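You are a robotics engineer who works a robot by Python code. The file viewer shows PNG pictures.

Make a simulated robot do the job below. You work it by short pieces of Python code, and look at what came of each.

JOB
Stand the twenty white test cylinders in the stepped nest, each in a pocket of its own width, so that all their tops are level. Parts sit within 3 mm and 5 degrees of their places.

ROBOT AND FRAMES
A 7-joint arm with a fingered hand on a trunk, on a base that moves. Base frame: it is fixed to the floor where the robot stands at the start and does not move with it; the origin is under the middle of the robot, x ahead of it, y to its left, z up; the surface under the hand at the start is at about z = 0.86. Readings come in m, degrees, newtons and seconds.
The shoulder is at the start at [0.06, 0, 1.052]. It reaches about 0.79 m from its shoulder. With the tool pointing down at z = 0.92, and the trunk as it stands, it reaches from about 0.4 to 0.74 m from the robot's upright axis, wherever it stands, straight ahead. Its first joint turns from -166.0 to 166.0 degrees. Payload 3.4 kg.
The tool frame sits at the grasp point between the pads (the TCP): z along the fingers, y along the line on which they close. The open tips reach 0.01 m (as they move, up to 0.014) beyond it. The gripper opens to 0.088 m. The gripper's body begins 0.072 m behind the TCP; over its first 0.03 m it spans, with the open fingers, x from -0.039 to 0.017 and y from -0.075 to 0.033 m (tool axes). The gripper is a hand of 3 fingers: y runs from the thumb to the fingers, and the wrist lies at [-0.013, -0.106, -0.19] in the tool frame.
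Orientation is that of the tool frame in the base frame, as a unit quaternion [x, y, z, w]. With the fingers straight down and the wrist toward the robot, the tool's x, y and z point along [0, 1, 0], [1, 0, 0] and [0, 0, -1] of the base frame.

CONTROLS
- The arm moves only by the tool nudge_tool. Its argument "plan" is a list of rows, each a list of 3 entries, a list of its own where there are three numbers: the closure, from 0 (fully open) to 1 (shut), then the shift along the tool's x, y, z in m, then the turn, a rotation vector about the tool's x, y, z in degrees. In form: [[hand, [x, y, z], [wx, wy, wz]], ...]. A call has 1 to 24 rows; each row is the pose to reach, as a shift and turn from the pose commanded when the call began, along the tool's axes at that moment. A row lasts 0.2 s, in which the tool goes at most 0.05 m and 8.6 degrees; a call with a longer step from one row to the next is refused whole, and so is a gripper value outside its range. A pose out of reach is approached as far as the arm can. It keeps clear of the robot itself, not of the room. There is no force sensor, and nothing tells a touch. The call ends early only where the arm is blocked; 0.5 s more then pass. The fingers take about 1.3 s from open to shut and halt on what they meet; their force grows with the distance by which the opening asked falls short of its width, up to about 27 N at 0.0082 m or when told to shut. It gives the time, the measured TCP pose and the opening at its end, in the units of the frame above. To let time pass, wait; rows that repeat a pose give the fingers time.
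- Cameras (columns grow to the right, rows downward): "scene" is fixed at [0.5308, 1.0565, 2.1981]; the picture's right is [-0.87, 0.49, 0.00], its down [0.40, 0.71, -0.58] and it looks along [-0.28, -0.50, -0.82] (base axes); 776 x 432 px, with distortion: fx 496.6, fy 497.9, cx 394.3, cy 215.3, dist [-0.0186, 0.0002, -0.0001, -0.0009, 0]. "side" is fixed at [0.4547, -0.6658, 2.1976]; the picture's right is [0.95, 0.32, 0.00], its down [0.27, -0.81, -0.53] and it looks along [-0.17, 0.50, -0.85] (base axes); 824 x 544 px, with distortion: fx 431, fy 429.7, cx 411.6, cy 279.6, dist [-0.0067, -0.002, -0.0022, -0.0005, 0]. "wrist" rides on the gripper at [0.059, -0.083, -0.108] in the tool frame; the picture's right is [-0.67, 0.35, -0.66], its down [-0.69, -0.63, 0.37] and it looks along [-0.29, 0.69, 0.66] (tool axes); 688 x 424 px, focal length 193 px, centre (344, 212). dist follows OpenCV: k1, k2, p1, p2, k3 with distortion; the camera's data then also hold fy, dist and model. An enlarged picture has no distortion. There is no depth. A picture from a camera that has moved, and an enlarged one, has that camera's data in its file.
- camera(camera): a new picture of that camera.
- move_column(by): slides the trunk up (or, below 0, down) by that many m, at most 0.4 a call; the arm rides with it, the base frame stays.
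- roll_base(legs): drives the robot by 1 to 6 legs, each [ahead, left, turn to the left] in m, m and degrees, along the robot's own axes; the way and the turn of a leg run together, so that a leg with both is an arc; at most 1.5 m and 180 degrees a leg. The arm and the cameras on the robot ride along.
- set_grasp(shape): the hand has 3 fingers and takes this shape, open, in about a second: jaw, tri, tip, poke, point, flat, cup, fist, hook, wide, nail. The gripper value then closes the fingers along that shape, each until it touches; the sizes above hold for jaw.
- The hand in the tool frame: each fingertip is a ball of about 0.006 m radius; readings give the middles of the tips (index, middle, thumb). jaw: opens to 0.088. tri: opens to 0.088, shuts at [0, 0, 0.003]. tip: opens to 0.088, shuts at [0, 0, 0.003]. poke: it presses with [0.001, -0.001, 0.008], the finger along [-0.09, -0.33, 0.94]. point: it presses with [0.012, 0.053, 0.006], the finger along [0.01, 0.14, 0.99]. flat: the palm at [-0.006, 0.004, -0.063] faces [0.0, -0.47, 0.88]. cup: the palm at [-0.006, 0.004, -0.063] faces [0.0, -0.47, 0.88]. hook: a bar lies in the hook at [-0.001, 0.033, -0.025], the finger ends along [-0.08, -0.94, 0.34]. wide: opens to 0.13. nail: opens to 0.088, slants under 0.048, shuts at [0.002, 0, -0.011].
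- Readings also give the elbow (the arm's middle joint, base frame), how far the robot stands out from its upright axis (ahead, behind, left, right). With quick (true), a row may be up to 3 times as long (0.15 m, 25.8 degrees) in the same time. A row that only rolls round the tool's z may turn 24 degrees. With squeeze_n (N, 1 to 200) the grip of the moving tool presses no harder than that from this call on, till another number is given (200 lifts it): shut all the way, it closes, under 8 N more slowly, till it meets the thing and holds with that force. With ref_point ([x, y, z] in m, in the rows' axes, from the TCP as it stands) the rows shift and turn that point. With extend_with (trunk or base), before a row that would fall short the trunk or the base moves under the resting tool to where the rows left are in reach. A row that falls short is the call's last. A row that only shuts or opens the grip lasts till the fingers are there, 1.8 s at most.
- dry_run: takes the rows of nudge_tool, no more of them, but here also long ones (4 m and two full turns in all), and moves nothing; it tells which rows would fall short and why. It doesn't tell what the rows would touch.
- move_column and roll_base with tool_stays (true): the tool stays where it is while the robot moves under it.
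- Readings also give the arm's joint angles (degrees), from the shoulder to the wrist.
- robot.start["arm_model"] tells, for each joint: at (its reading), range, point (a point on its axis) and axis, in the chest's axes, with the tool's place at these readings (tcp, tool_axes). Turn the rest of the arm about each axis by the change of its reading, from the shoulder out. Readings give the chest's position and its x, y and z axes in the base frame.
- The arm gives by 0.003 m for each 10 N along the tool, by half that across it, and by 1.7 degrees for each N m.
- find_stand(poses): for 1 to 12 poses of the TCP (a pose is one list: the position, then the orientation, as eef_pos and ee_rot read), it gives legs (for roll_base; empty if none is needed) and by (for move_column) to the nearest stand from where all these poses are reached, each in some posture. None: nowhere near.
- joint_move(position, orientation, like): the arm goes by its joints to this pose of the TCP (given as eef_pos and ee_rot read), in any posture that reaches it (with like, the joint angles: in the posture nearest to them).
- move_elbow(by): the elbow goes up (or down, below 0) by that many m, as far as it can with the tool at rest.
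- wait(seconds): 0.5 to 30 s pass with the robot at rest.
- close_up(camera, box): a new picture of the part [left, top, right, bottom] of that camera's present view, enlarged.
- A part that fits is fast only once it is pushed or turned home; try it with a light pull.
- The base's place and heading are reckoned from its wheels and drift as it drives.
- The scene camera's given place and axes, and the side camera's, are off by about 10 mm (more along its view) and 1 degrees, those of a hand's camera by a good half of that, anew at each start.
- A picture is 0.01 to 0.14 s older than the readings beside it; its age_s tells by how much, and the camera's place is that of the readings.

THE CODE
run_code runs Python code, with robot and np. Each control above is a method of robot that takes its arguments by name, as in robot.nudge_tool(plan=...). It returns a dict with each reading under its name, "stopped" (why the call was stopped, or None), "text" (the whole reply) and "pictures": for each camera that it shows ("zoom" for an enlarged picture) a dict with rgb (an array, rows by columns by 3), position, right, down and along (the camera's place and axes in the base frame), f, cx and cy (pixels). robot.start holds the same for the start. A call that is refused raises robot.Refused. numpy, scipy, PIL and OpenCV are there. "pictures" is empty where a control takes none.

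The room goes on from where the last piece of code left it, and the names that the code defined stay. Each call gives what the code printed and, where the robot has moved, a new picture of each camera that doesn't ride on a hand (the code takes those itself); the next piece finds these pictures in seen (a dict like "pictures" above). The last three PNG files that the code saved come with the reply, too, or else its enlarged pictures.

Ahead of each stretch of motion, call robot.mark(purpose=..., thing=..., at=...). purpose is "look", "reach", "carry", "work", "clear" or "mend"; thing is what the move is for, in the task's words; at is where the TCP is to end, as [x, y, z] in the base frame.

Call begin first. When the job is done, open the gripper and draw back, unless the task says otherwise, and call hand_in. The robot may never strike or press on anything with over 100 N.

Request:
begin()

```text
The code runs in /workdir/runs/start0.
clock: 0.0
eef_pos: [0.3403, -0.167, 1.1997]
ee_rot: [0.707, 0.707, 0.0, -0.001]
finger_gap: 0.0875
shape: jaw
fingertips: [[0.0057, 0.0496, 0.0027], [-0.0088, 0.05, 0.0033], [0.0003, -0.0496, 0.0015]]
joint angles: [44.2, -18.7, -1.0, 100.1, 26.3, 72.5, -47.4]
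elbow: [0.0238, 0.0346, 1.3114]
trunk travel left (down, up): [-0.525, 0.065]
robot x, y, heading: [-0.001, 0.0034, 0.1]
stands out: [0.405, 0.245, 0.24, 0.237]
chest position: [-0.0009, 0.0001, 1.0513]
chest axes: [[1.0, 0.0, 0.0007], [0.0, 1.0, -0.0004], [-0.0007, 0.0004, 1.0]]
at 0 s; pictures: scene, side
```

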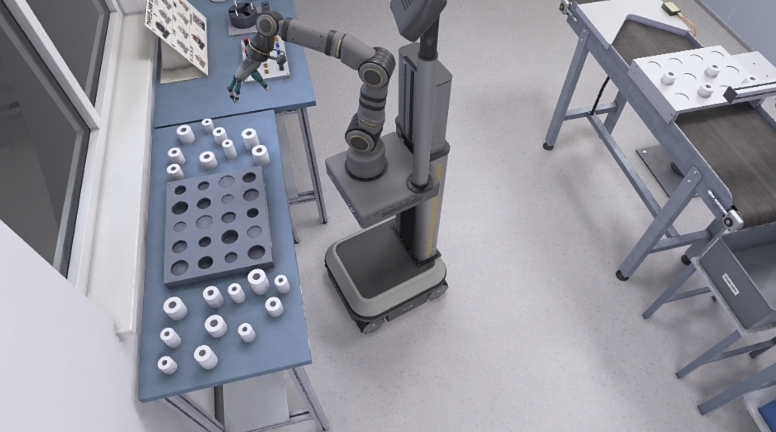

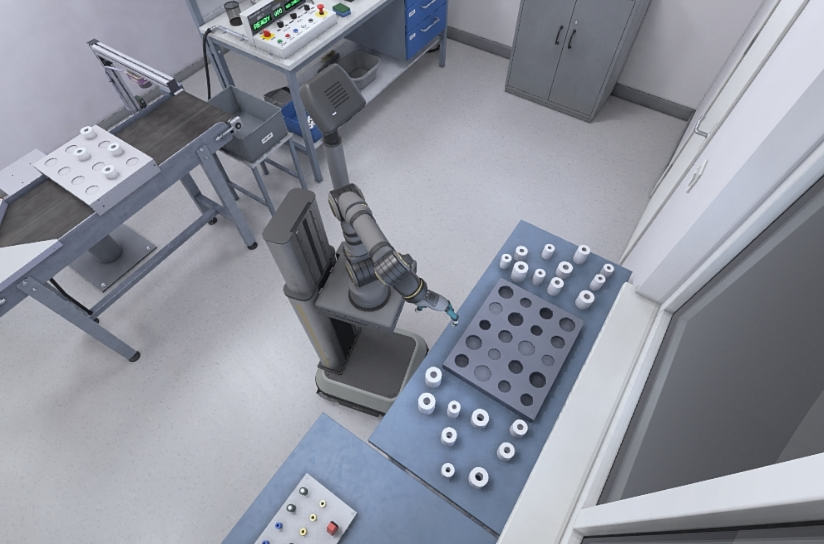

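```python
import numpy as np, cv2, json, os
from PIL import Image
print(robot.start.keys())
for k,v in robot.start.items():
    if k!='pictures': print(k, v)
for k,p in robot.start['pictures'].items():
    print(k, {a:b for a,b in p.items() if a!='rgb'}, p['rgb'].shape)
def save(p,name,s=1):
    im=Image.fromarray(p['rgb'] if isinstance(p,dict) else p)
    if s!=1: im=im.resize((int(im.width*s),int(im.height*s)),Image.LANCZOS)
    im.save(name)
r=robot.close_up(camera='scene',box=[130,100,330,400]); z1=r['pictures']['zoom']; print({a:b for a,b in z1.items() if a!='rgb'}, z1['rgb'].shape); save(z1,'z1.png')
r=robot.close_up(camera='side',box=[390,220,650,510]); z2=r['pictures']['zoom']; print({a:b for a,b in z2.items() if a!='rgb'}, z2['rgb'].shape); save(z2,'z2.png')
r=robot.camera(camera='wrist'); w=r['pictures']['wrist']; print({a:b for a,b in w.items() if a!='rgb'}); save(w,'w.png',1.5)
```

```text
dict_keys(['stopped', 'text', 'clock', 'eef_pos', 'ee_rot', 'finger_gap', 'shape', 'fingertips', 'joint angles', 'elbow', 'trunk travel left (down, up)', 'robot x, y, heading', 'stands out', 'chest position', 'chest axes', 'pictures', 'arm_model'])
stopped None
text clock: 0.0
eef_pos: [0.3403, -0.167, 1.1997]
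ee_rot: [0.707, 0.707, 0.0, -0.001]
finger_gap: 0.0875
shape: jaw
fingertips: [[0.0057, 0.0496, 0.0027], [-0.0088, 0.05, 0.0033], [0.0003, -0.0496, 0.0015]]
joint angles: [44.2, -18.7, -1.0, 100.1, 26.3, 72.5, -47.4]
elbow: [0.0238, 0.0346, 1.3114]
trunk travel left (down, up): [-0.525, 0.065]
robot x, y, heading: [-0.001, 0.0034, 0.1]
stands out: [0.405, 0.245, 0.24, 0.237]
chest position: [-0.0009, 0.0001, 1.0513]
chest axes: [[1.0, 0.0, 0.0007], [0.0, 1.0, -0.0004], [-0.0007, 0.0004, 1.0]]
clock 0.0
eef_pos [0.3403, -0.167, 1.1997]
ee_rot [0.707, 0.707, 0.0, -0.001]
finger_gap 0.0875
shape jaw
fingertips [[0.0057, 0.0496, 0.0027], [-0.0088, 0.05, 0.0033], [0.0003, -0.0496, 0.0015]]
joint angles [44.2, -18.7, -1.0, 100.1, 26.3, 72.5, -47.4]
elbow [0.0238, 0.0346, 1.3114]
trunk travel left (down, up) [-0.525, 0.065]
robot x, y, heading [-0.001, 0.0034, 0.1]
stands out [0.405, 0.245, 0.24, 0.237]
chest position [-0.0009, 0.0001, 1.0513]
chest axes [[1.0, 0.0, 0.0007], [0.0, 1.0, -0.0004], [-0.0007, 0.0004, 1.0]]
arm_model {'at': [44.19, -18.65, -1.05, 100.1, 26.28, 72.53, -47.4], 'range': [[-164.0, 164.0], [-84.0, 118.0], [-147.0, 147.0], [2.0, 147.0], [-164.0, 164.0], [-115.0, 115.0], [-172.0, 172.0]], 'point': [[0.0607, -0.0003, -0.1532], [0.0608, -0.0004, 0.0003], [0.0429, 0.017, 0.0743], [0.0241, 0.0345, 0.258], [0.0896, -0.0318, 0.3066], [0.2367, -0.1801, 0.3378], [0.2788, -0.1801, 0.2819]], 'axis': [[-0.0007, 0.0004, -1.0], [0.697, 0.7171, -0.0002], [-0.2287, 0.2226, 0.9477], [0.7093, 0.7049, 0.0056], [0.6965, -0.7021, 0.1479], [0.5881, 0.6767, 0.4429], [0.6012, 0.0005, -0.7991]], 'slides': [False, False, False, False, False, False, False], 'tcp': [0.3425, -0.1673, 0.1479], 'tool_axes': [[-0.0002, 1.0, 0.0005], [1.0, 0.0002, -0.0007], [-0.0007, 0.0005, -1.0]]}
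scene {'position': array([0.5308, 1.0565, 2.1981]), 'right': array([-0.8697,  0.4935,  0.    ]), 'down': array([ 0.403 ,  0.7103, -0.5771]), 'along': array([-0.2848, -0.5019, -0.8167]), 'f': 496.6, 'cx': 394.3, 'cy': 215.3, 'fy': 497.9, 'dist': array([-0.0186,  0.0002, -0.0001, -0.0009,  0.    ]), 'model': 'radial', 'age_s': 0.109} (432, 776, 3)
wrist {'position': array([ 0.2574, -0.1073,  1.3092]), 'right': array([ 0.3477, -0.6702,  0.6558]), 'down': array([-0.6292, -0.6853, -0.3667]), 'along': array([ 0.6951, -0.2851, -0.6599]), 'f': 193.3, 'cx': 344.0, 'cy': 212.0, 'age_s': 0.088} (424, 688, 3)
side {'position': array([ 0.4547, -0.6658,  2.1976]), 'right': array([0.9479, 0.3185, 0.    ]), 'down': array([ 0.2709, -0.8063, -0.5259]), 'along': array([-0.1675,  0.4985, -0.8505]), 'f': 431.0, 'cx': 411.6, 'cy': 279.6, 'fy': 429.7, 'dist': array([-0.0067, -0.002 , -0.0022, -0.0005,  0.    ]), 'model': 'radial', 'age_s': 0.095} (544, 824, 3)
{'position': array([0.5308, 1.0565, 2.1981]), 'right': array([-0.8697,  0.4935,  0.    ]), 'down': array([ 0.403 ,  0.7103, -0.5771]), 'along': array([-0.2848, -0.5019, -0.8167]), 'f': 719.2, 'cx': 579.7, 'cy': 167.3, 'age_s': 0.109} (436, 776, 3)
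{'position': array([ 0.4547, -0.6658,  2.1976]), 'right': array([0.9479, 0.3185, 0.    ]), 'down': array([ 0.2709, -0.8063, -0.5259]), 'along': array([-0.1675,  0.4985, -0.8505]), 'f': 798.2, 'cx': 209.3, 'cy': 110.6, 'age_s': 0.095} (543, 824, 3)
{'position': array([ 0.2574, -0.1073,  1.3092]), 'right': array([ 0.3477, -0.6702,  0.6558]), 'down': array([-0.6292, -0.6853, -0.3667]), 'along': array([ 0.6951, -0.2851, -0.6599]), 'f': 193.3, 'cx': 344.0, 'cy': 212.0, 'age_s': 0.088}
at 0 s; pictures: z1.png, z2.png, w.png
```

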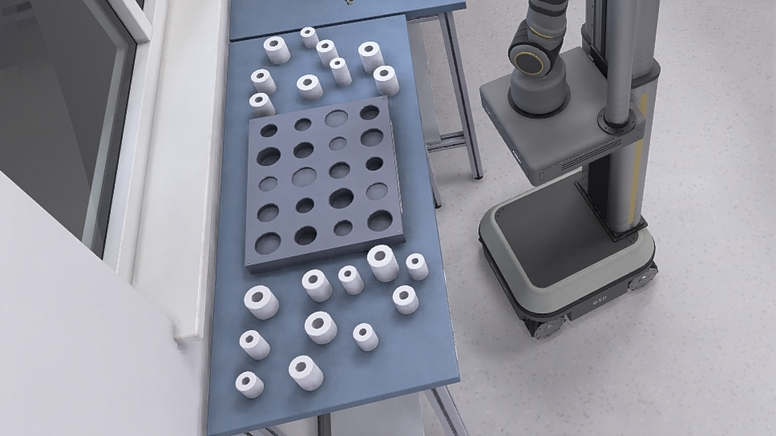

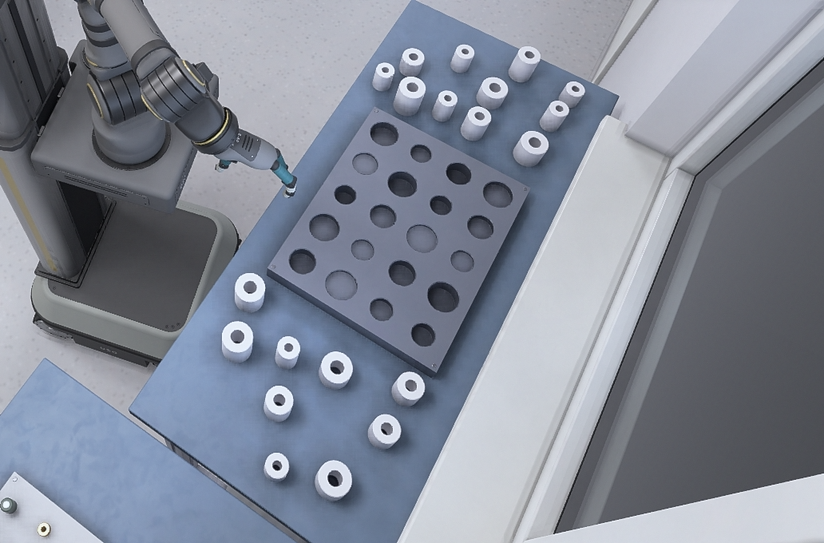

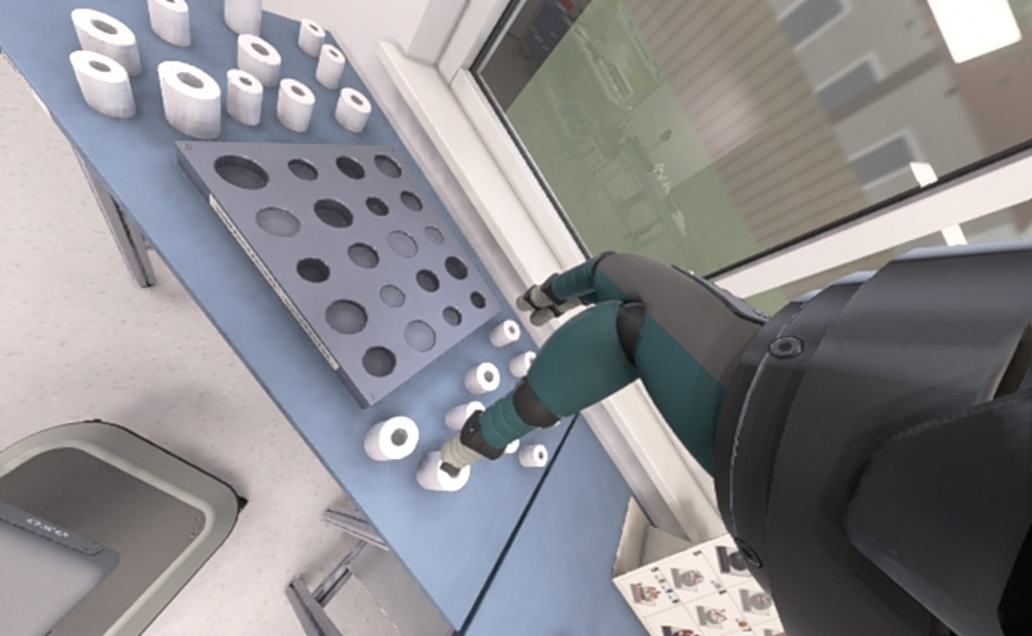

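```python
def zoom(cam,box):
    return robot.close_up(camera=cam,box=box)['pictures']['zoom']
a=zoom('wrist',[110,90,260,280]); save(a,'a.png',1.5)
b=zoom('side',[440,275,590,425]); save(b,'b.png',1.5)
c=zoom('scene',[155,160,285,290]); save(c,'c.png',1.8)
for p in (a,b,c): print(p['f'],p['cx'],p['cy'],p['rgb'].shape)
```

```text
431.5 698.8 272.3 (424, 688, 3)
1546.8 39.5 16.3 (543, 824, 3)
1664.3 973.6 185.4 (436, 776, 3)
at 0 s; pictures: a.png, b.png, c.png
```

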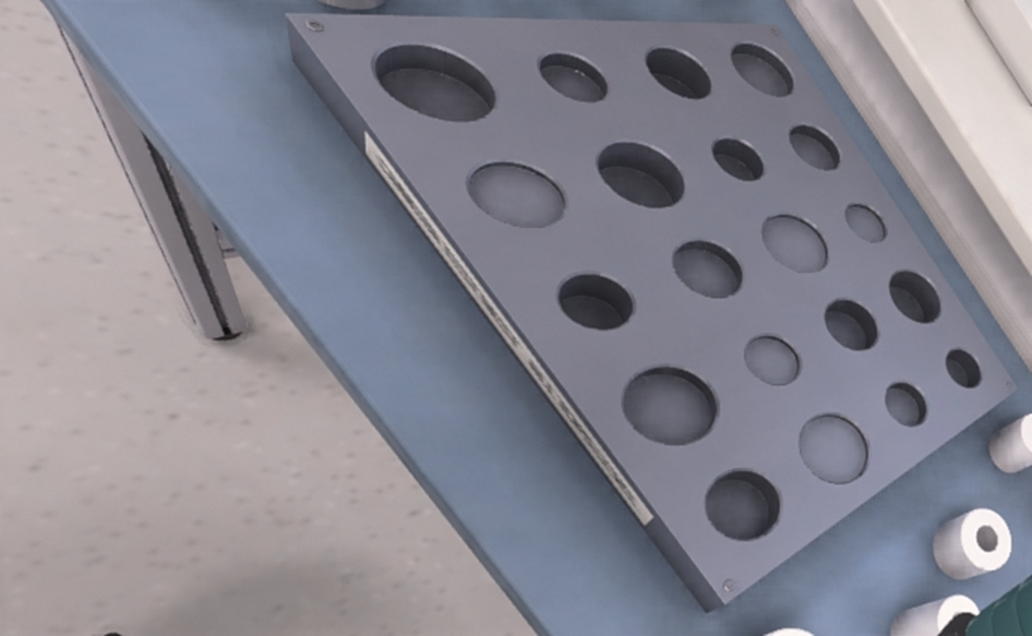

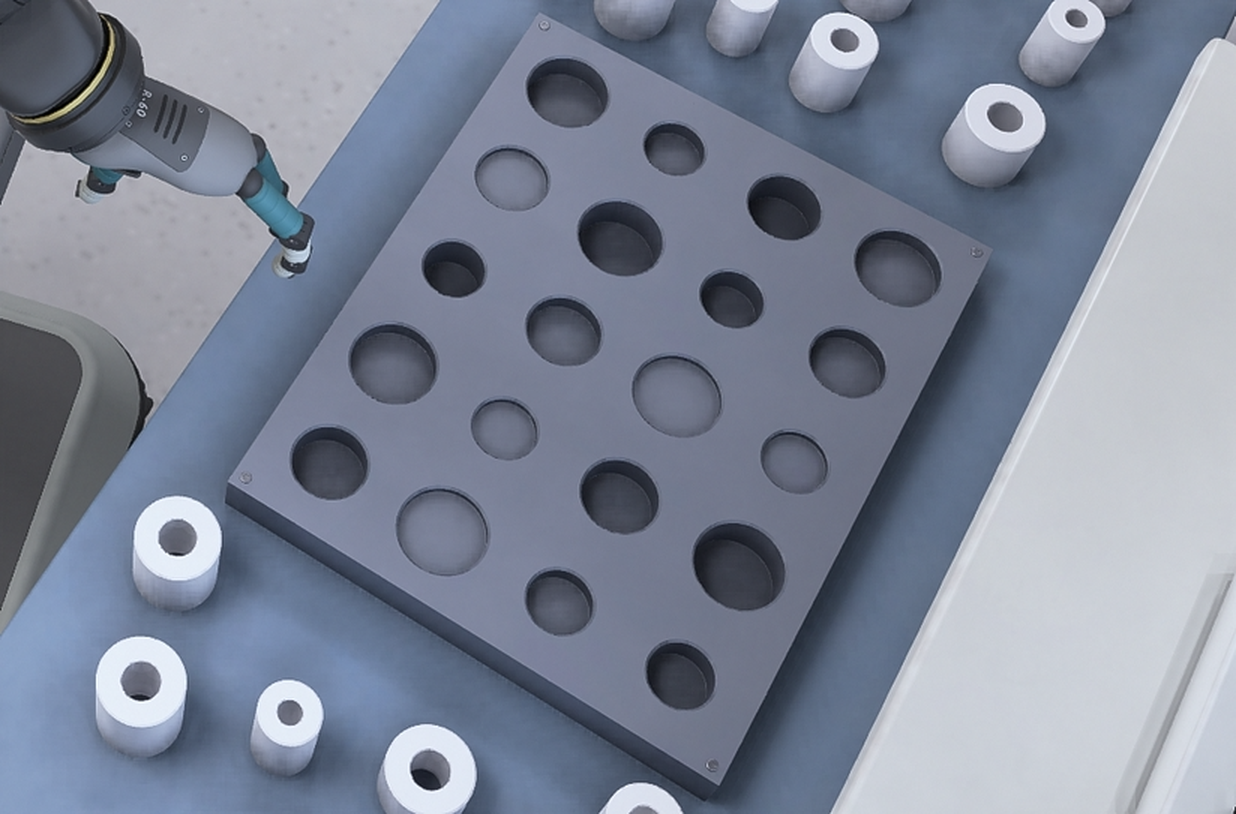

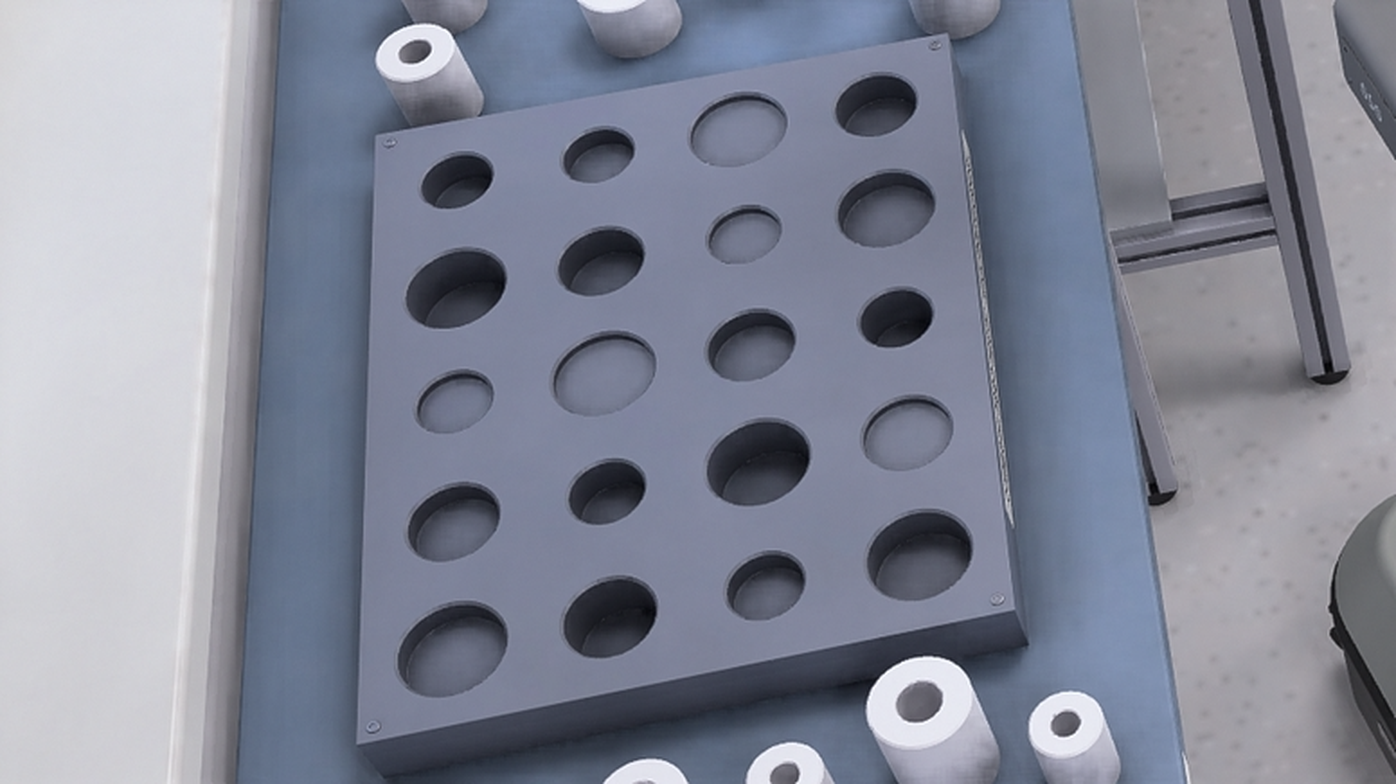

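```python
import pickle
SZ={'scene':(776,432),'side':(824,544),'wrist':(688,424)}
def mosaic(cam,box,k=6.0,f0=None):
    W,H=SZ[cam]; bw,bh=W/k,H/k
    l,t,r_,b_=box
    nx=max(1,int(np.ceil((r_-l-bw)/(bw*0.85)))+1); ny=max(1,int(np.ceil((b_-t-bh)/(bh*0.85)))+1)
    tiles=[]
    for y in np.linspace(t,max(t,b_-bh),ny):
        for x in np.linspace(l,max(l,r_-bw),nx):
            x=min(x,W-bw); y=min(y,H-bh)
            tiles.append(zoom(cam,[float(x),float(y),float(x+bw),float(y+bh)]))
    F=float(np.median([p['f'] for p in tiles]))
    xs=[];ys=[]
    for p in tiles:
        h,w=p['rgb'].shape[:2]
        xs+= [(-p['cx'])/p['f']*F,(w-p['cx'])/p['f']*F]; ys+=[(-p['cy'])/p['f']*F,(h-p['cy'])/p['f']*F]
    x0,y0=np.floor(min(xs)),np.floor(min(ys)); Wm=int(max(xs)-x0)+1; Hm=int(max(ys)-y0)+1
    acc=np.zeros((Hm,Wm,3),np.float32); wt=np.zeros((Hm,Wm),np.float32)
    for p in tiles:
        h,w=p['rgb'].shape[:2]; s=F/p['f']
        # continuous coords: pixel centre i at i+0.5
        M=np.array([[s,0,s*(0.5-p['cx'])-x0-0.5],[0,s,s*(0.5-p['cy'])-y0-0.5]])
        ww=np.minimum.outer(np.minimum(np.arange(h),np.arange(h)[::-1]),np.minimum(np.arange(w),np.arange(w)[::-1])).astype(np.float32).clip(0,30)
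        wv=cv2.warpAffine(ww,M,(Wm,Hm))
        acc+=cv2.warpAffine(p['rgb'].astype(np.float32),M,(Wm,Hm),flags=cv2.INTER_CUBIC,borderMode=cv2.BORDER_REPLICATE)*wv[...,None]; wt+=wv
    out={k_:tiles[0][k_] for k_ in ('position','right','down','along')}
    out.update(rgb=(acc/np.maximum(wt,1e-6)[...,None]).clip(0,255).astype(np.uint8),f=F,cx=-x0,cy=-y0)
    out['tf']=[round(p['f']) for p in tiles]
    return out
Ms=mosaic('side',[400,225,640,505]); Mc=mosaic('scene',[140,108,305,388]); Mw=mosaic('wrist',[30,0,390,340],k=4.0)
for m,n in ((Ms,'ms'),(Mc,'mc'),(Mw,'mw')):
    print(m['rgb'].shape,m['f'],m['cx'],m['cy'],m['tf']); save(m,n+'.png')
pickle.dump((Ms,Mc,Mw),open('m0.pkl','wb'))
print(os.getcwd())
```

```text
(1678, 1444, 3) 2553.0 74.0 325.0 [2568, 2563, 2561, 2554, 2552, 2540, 2540, 2524]
(1680, 993, 3) 2960.55 1525.0 644.0 [2958, 2965, 2962, 2969, 2960, 2967, 2956, 2963, 2952, 2960]
(1361, 1441, 3) 773.4 1256.0 848.0 [773, 773, 773, 773, 773, 773, 773, 773, 773, 773, 773, 773]
/workdir/runs/start0
at 0 s; pictures: ms.png, mc.png, mw.png
```

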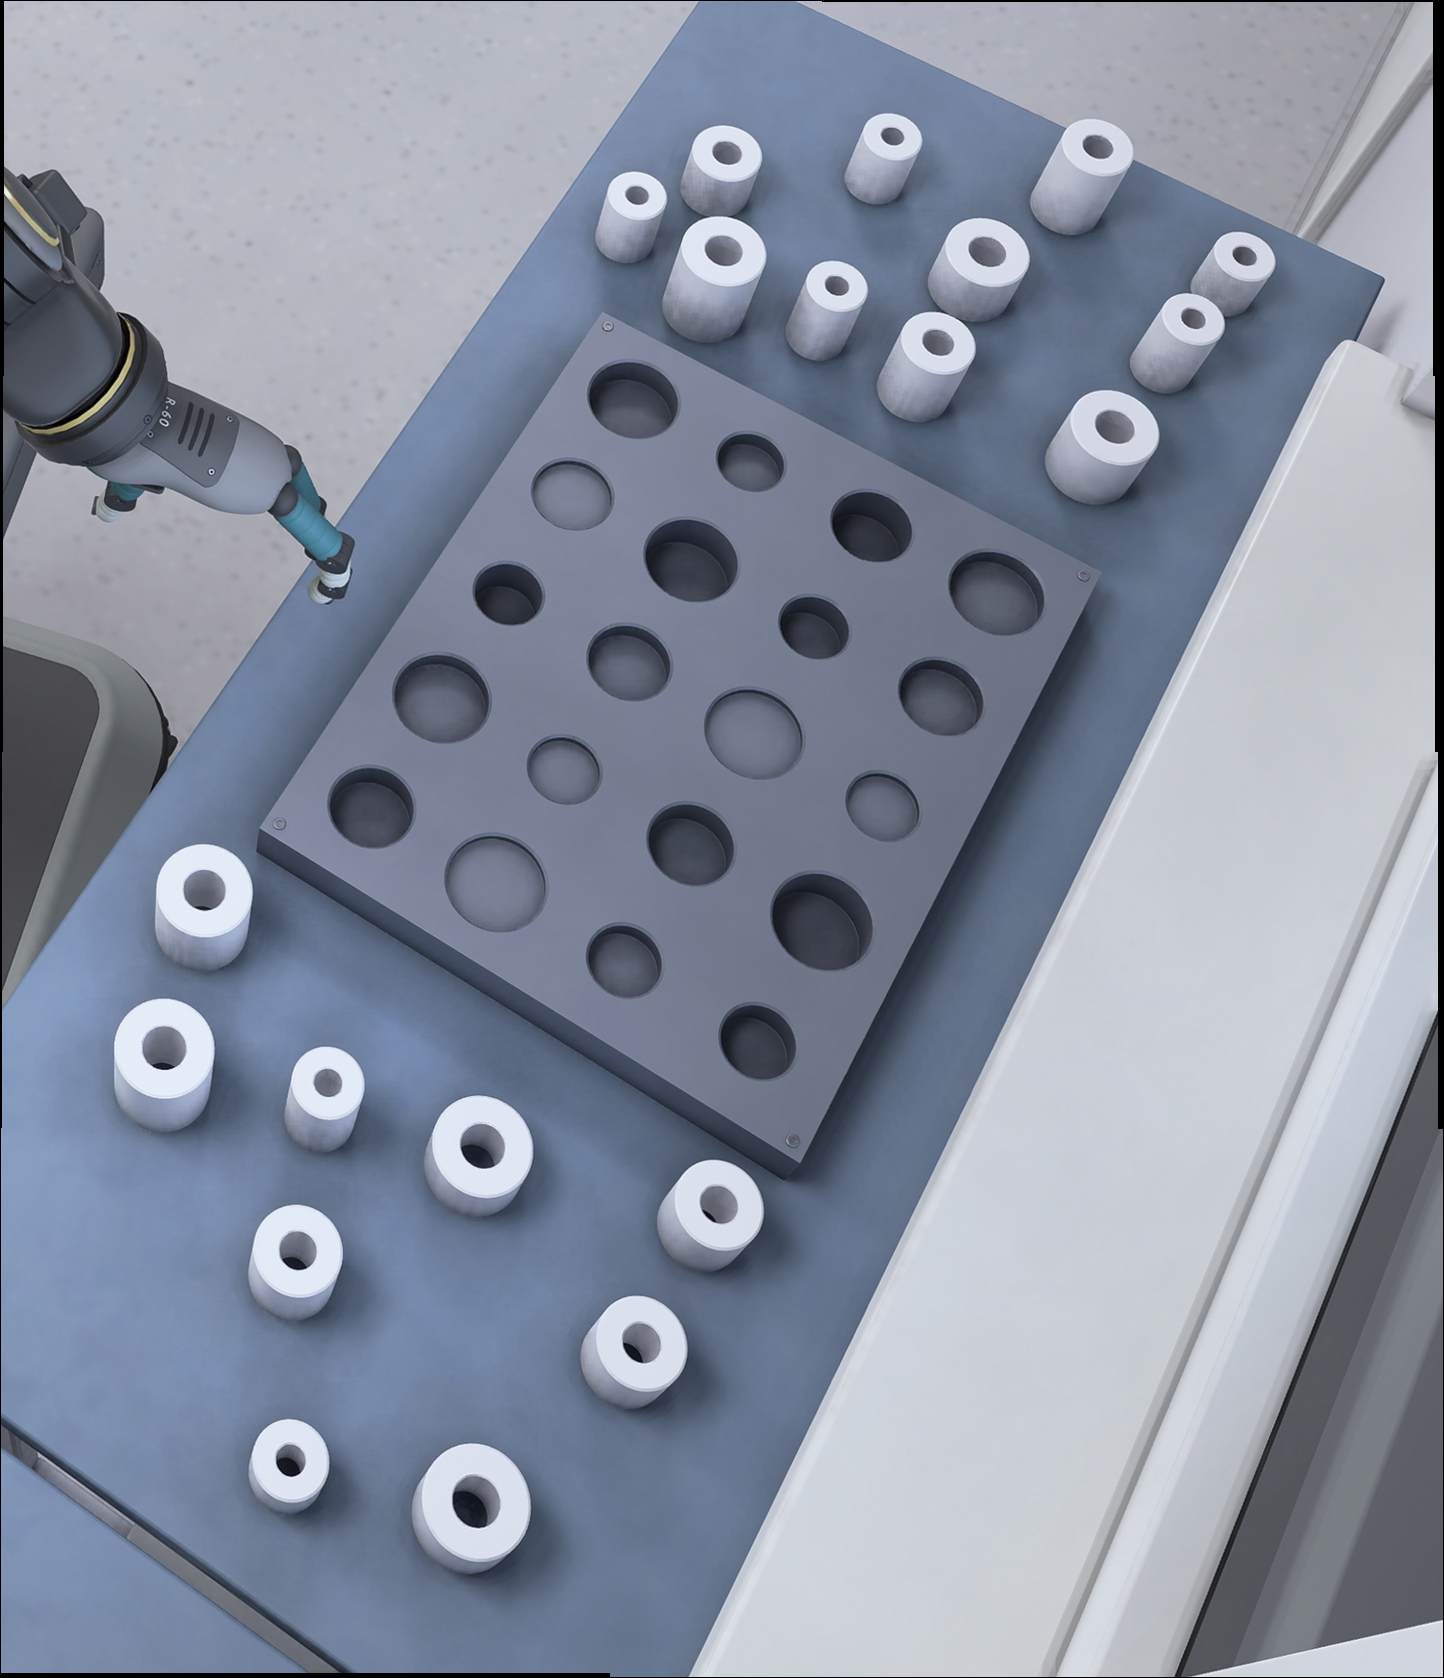

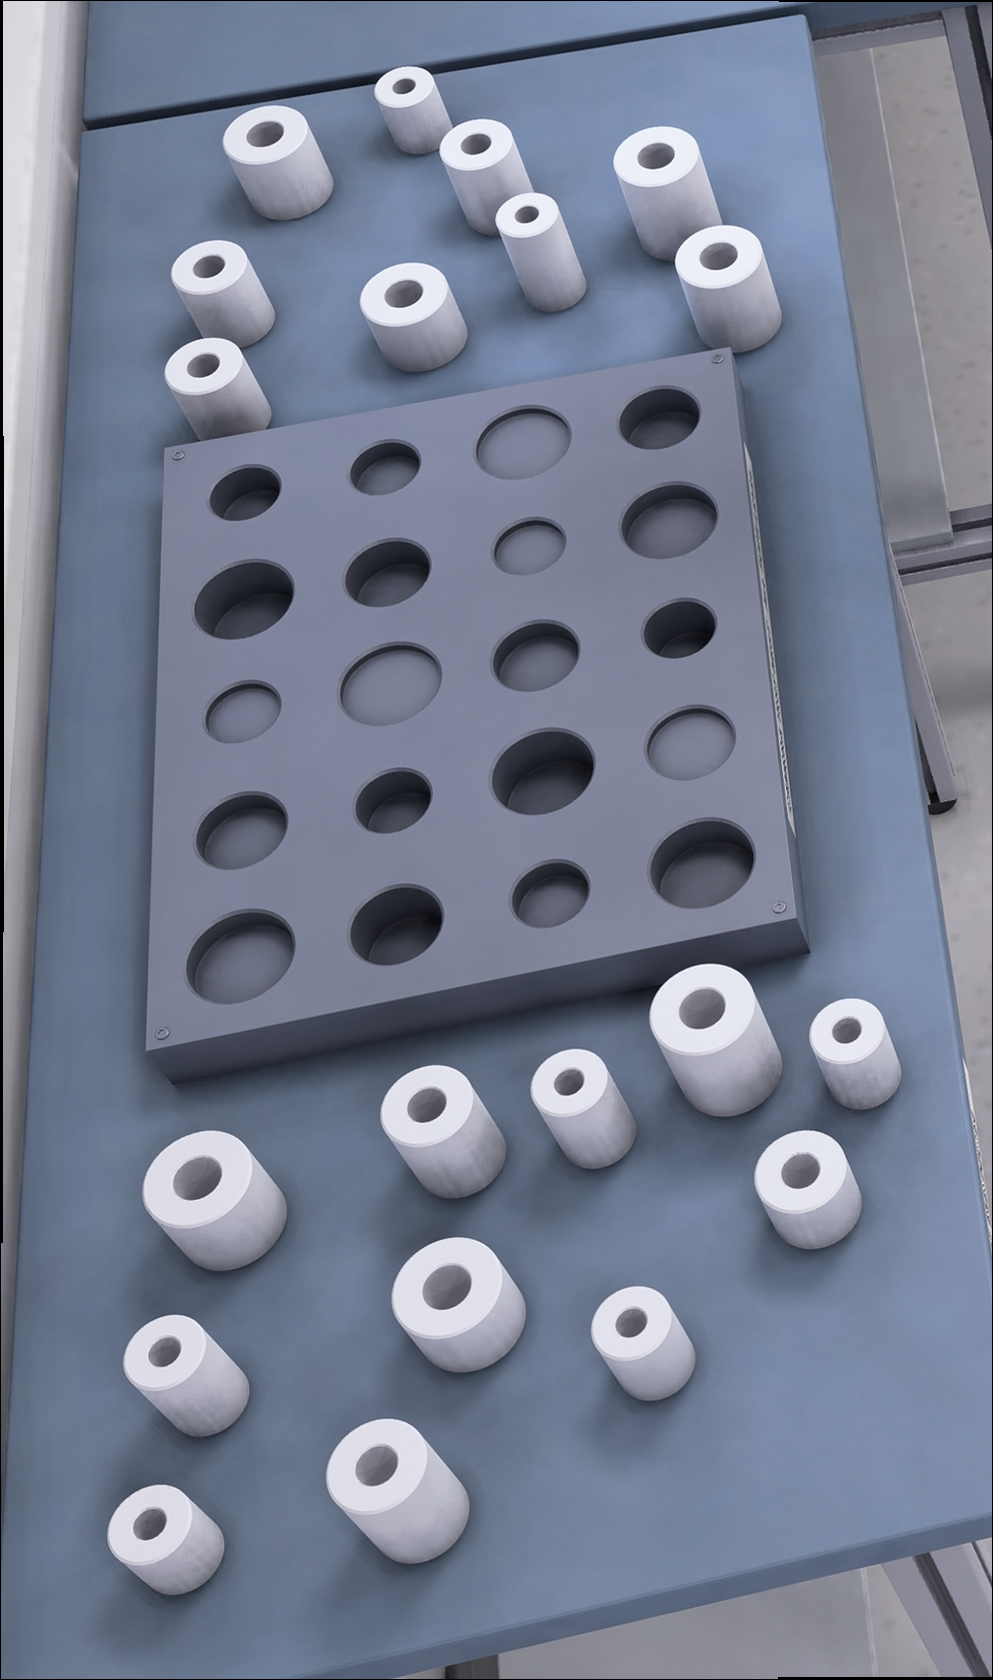

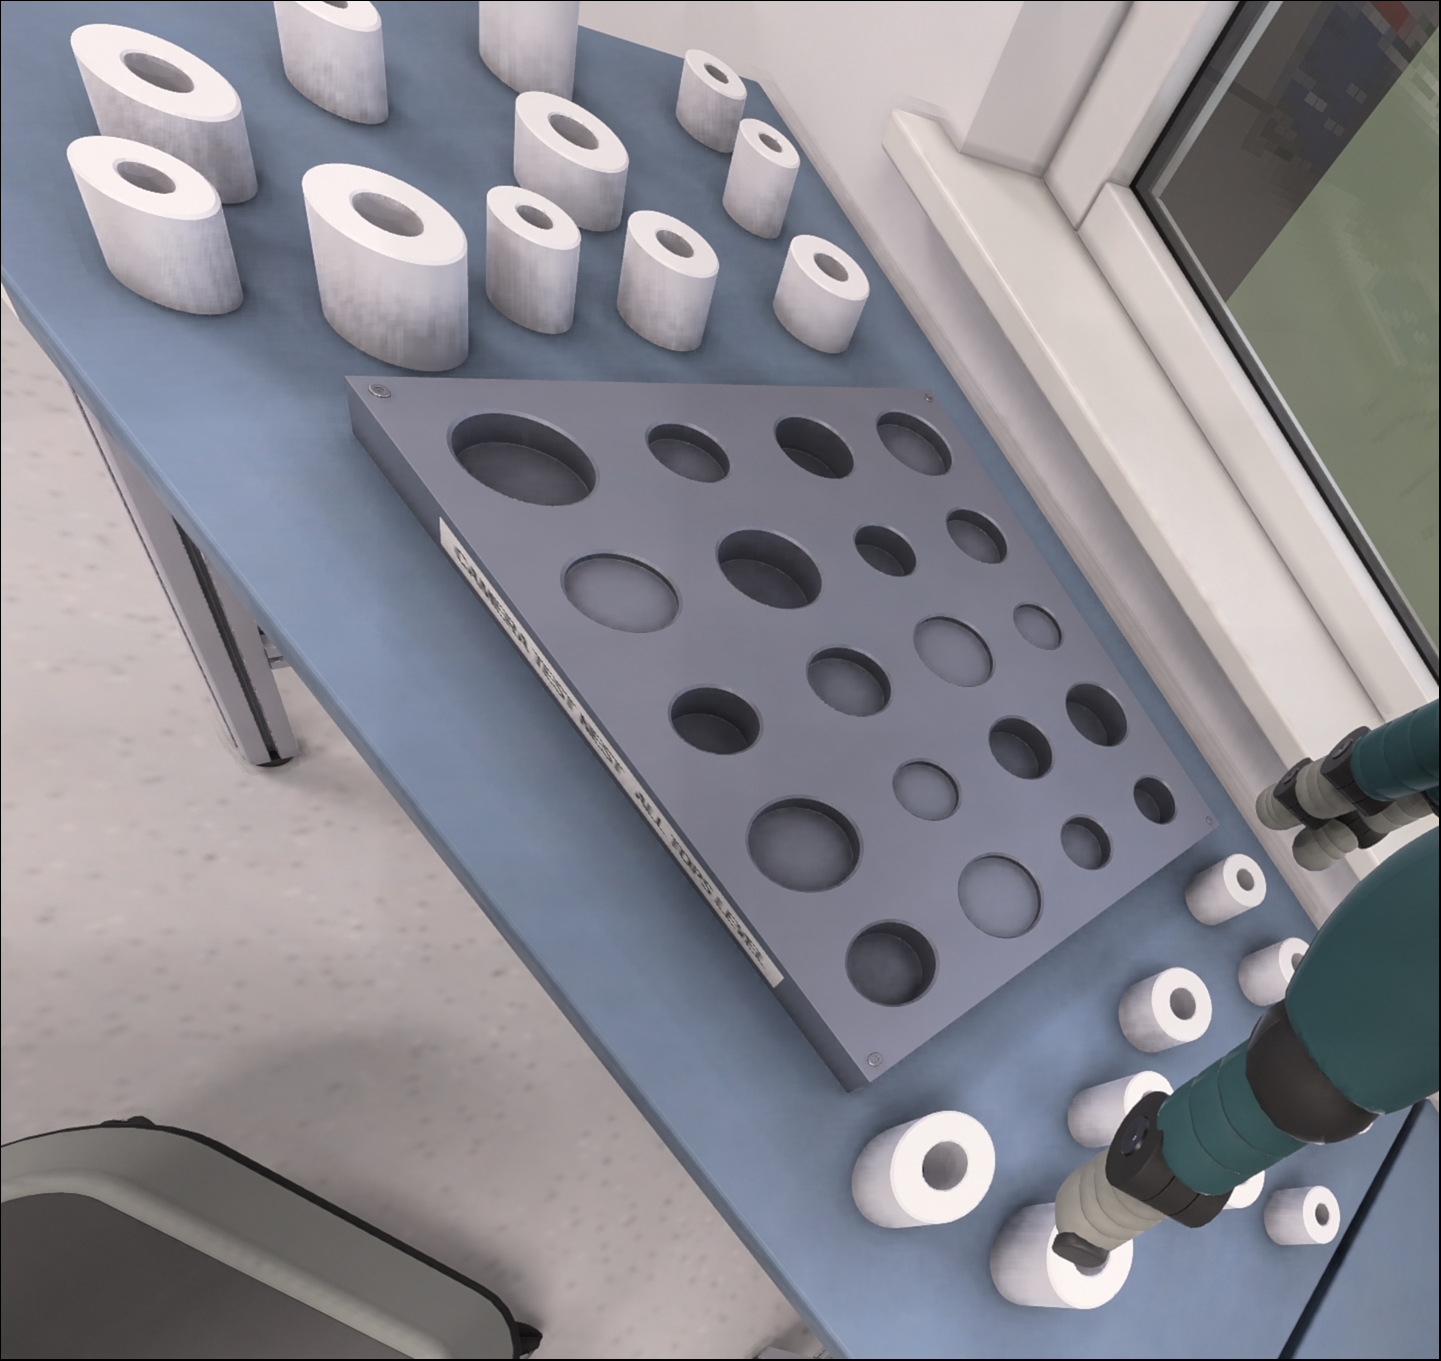

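```python
from scipy.optimize import least_squares
from scipy.spatial.transform import Rotation as Rot
from scipy import ndimage as ndi
def camR(p):
    R=np.array([p['right'],p['down'],p['along']],float).T
    u,s,vt=np.linalg.svd(R); return u@vt
class Cam:
    def __init__(s,p,d=np.zeros(6)):
        s.R=Rot.from_rotvec(d[3:]).as_matrix()@camR(p); s.c=np.array(p['position'])+d[:3]; s.f=p['f'];s.cx=p['cx'];s.cy=p['cy']; s.p=p
    def proj(s,X):   # array index coords (pixel centre = integer)
        Y=(np.asarray(X)-s.c)@s.R
        return np.stack([Y[...,0]/Y[...,2]*s.f+s.cx-0.5,Y[...,1]/Y[...,2]*s.f+s.cy-0.5],-1)
    def ray(s,uv):
        uv=np.asarray(uv,float)
        return np.stack([(uv[...,0]+0.5-s.cx)/s.f,(uv[...,1]+0.5-s.cy)/s.f,np.ones(uv.shape[:-1])],-1)@s.R.T
    def onz(s,uv,z):
        d=s.ray(uv); return s.c+d*((z-s.c[2])/d[...,2])[...,None]
obs=[[(637,195),(847,1030),(145,177)],[(726,152),(800,1169),(158,71)],[(723,250),(702,1008),(387,213)],[(836,285),(569,1082),(534,216)],
[(892,136),(631,1323),None],[(987,251),(446,1286),(573,131)],[(937,342),(426,1104),(674,243)],[(1097,146),(376,1465),None],[(1115,426),(197,1177),(830,266)],
[(1193,318),(165,1352),(770,142)],[(1244,255),(149,1523),(716,73)],
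[(204,889),(718,256),(944,1165)],[(164,1047),(656,156),None],[(327,1082),(526,214),None],[(482,1145),(404,293),(1182,1003)],[(297,1250),(476,145),None],
[(718,1204),(203,365),(1245,879)],[(641,1341),(208,266),None],[(290,1460),(404,86),(1322,1213)],[(476,1500),(265,133),None],
[(608,326),(779,907),(379,390)],[(1083,575),(162,1032),(929,398)],[(793,1140),(178,455),(1209,821)],[(279,823),(717,358),(874,1059)]]
Ms_=[Ms,Mc,Mw]
X0=np.array([Cam(Ms).onz(o[0],0.91) for o in obs])
sig=np.array([[.01]*3+[.017]*3,[.01]*3+[.017]*3,[.005]*3+[.009]*3])
def res(x):
    d=x[:18].reshape(3,6); X=x[18:].reshape(-1,3); cs=[Cam(m,dd) for m,dd in zip(Ms_,d)]
    r=[(d/sig).ravel()]
    for o,P in zip(obs,X):
        for c,u in zip(cs,o):
            if u is not None: r.append((c.proj(P)-u)/1.0)
    r.append((X[20:,2]-X[20:,2].mean())/0.0002)
    return np.concatenate(r)
s=least_squares(res,np.r_[np.zeros(18),X0.ravel()])
np.set_printoptions(precision=4,suppress=True,linewidth=160)
D0=s.x[:18].reshape(3,6); X1=s.x[18:].reshape(-1,3)
print(D0, np.std(s.fun[18:])); 
for i,P in enumerate(X1): print(i,P)
```

```text
[[ 0.0068 -0.0057  0.0036  0.0016  0.0136 -0.0016]
 [ 0.0031  0.001  -0.0112 -0.0081  0.0017  0.0069]
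 [-0.0025  0.0012  0.0019 -0.0071 -0.     -0.001 ]] 0.2859140238361783
0 [0.4892 0.2918 0.9033]
1 [0.536  0.3466 0.8962]
2 [0.5465 0.2561 0.9198]
3 [0.6161 0.2578 0.9116]
4 [0.6316 0.3853 0.9032]
5 [0.7011 0.3221 0.8959]
6 [0.6793 0.2361 0.9118]
7 [0.7502 0.4027 0.9201]
8 [0.7865 0.2157 0.9042]
9 [0.8202 0.2997 0.9116]
10 [0.8498 0.3671 0.8961]
11 [ 0.3656 -0.2197  0.9112]
12 [ 0.371  -0.3075  0.919 ]
13 [ 0.4537 -0.2988  0.9195]
14 [ 0.5354 -0.2978  0.8954]
15 [ 0.4615 -0.3791  0.9104]
16 [ 0.652  -0.2914  0.9035]
17 [ 0.6292 -0.3663  0.9041]
18 [ 0.4843 -0.4683  0.8953]
19 [ 0.5706 -0.4591  0.9042]
20 [0.4928 0.2012 0.8903]
21 [0.784  0.12   0.8904]
22 [ 0.6832 -0.2451  0.8903]
23 [ 0.3916 -0.1644  0.8903]
at 0 s; pictures: none, as the robot has not moved
```

```python
C0=[Cam(m,d) for m,d in zip(Ms_,D0)]
zn=0.8900
S=X1[20:]
ex=(S[1]-S[0]+S[2]-S[3]); ex[2]=0; ex/=np.linalg.norm(ex); ey=np.array([-ex[1],ex[0],0]); cen=S.mean(0)
print(np.degrees(np.arctan2(ex[1],ex[0])),cen,[(round((p-cen)@ex,4),round((p-cen)@ey,4)) for p in S])
def rect(c,org,ax,ay,hx,hy,res_=0.0003):
    u=np.arange(-hx,hx,res_); v=np.arange(-hy,hy,res_)
    P=org+u[None,:,None]*ax+v[:,None,None]*ay
    uv=c.proj(P).astype(np.float32)
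    return cv2.remap(c.p['rgb'],uv[...,0],uv[...,1],cv2.INTER_CUBIC)
ims=[rect(c,np.r_[cen[:2],zn],-ey,-ex,0.21,0.18) for c in C0]
for im,n in zip(ims,'abc'):
    g=(im.astype(float)/170).clip(0,1)**0.7*255
    save(g.astype(np.uint8),n+'.png')
```

```text
-15.513891512875338 [ 0.5879 -0.0221  0.8903] [(np.float64(-0.1514), np.float64(0.1897)), (np.float64(0.151), np.float64(0.1894)), (np.float64(0.1515), np.float64(-0.1894)), (np.float64(-0.1511), np.float64(-0.1897))]
at 0 s; pictures: a.png, b.png, c.png
```

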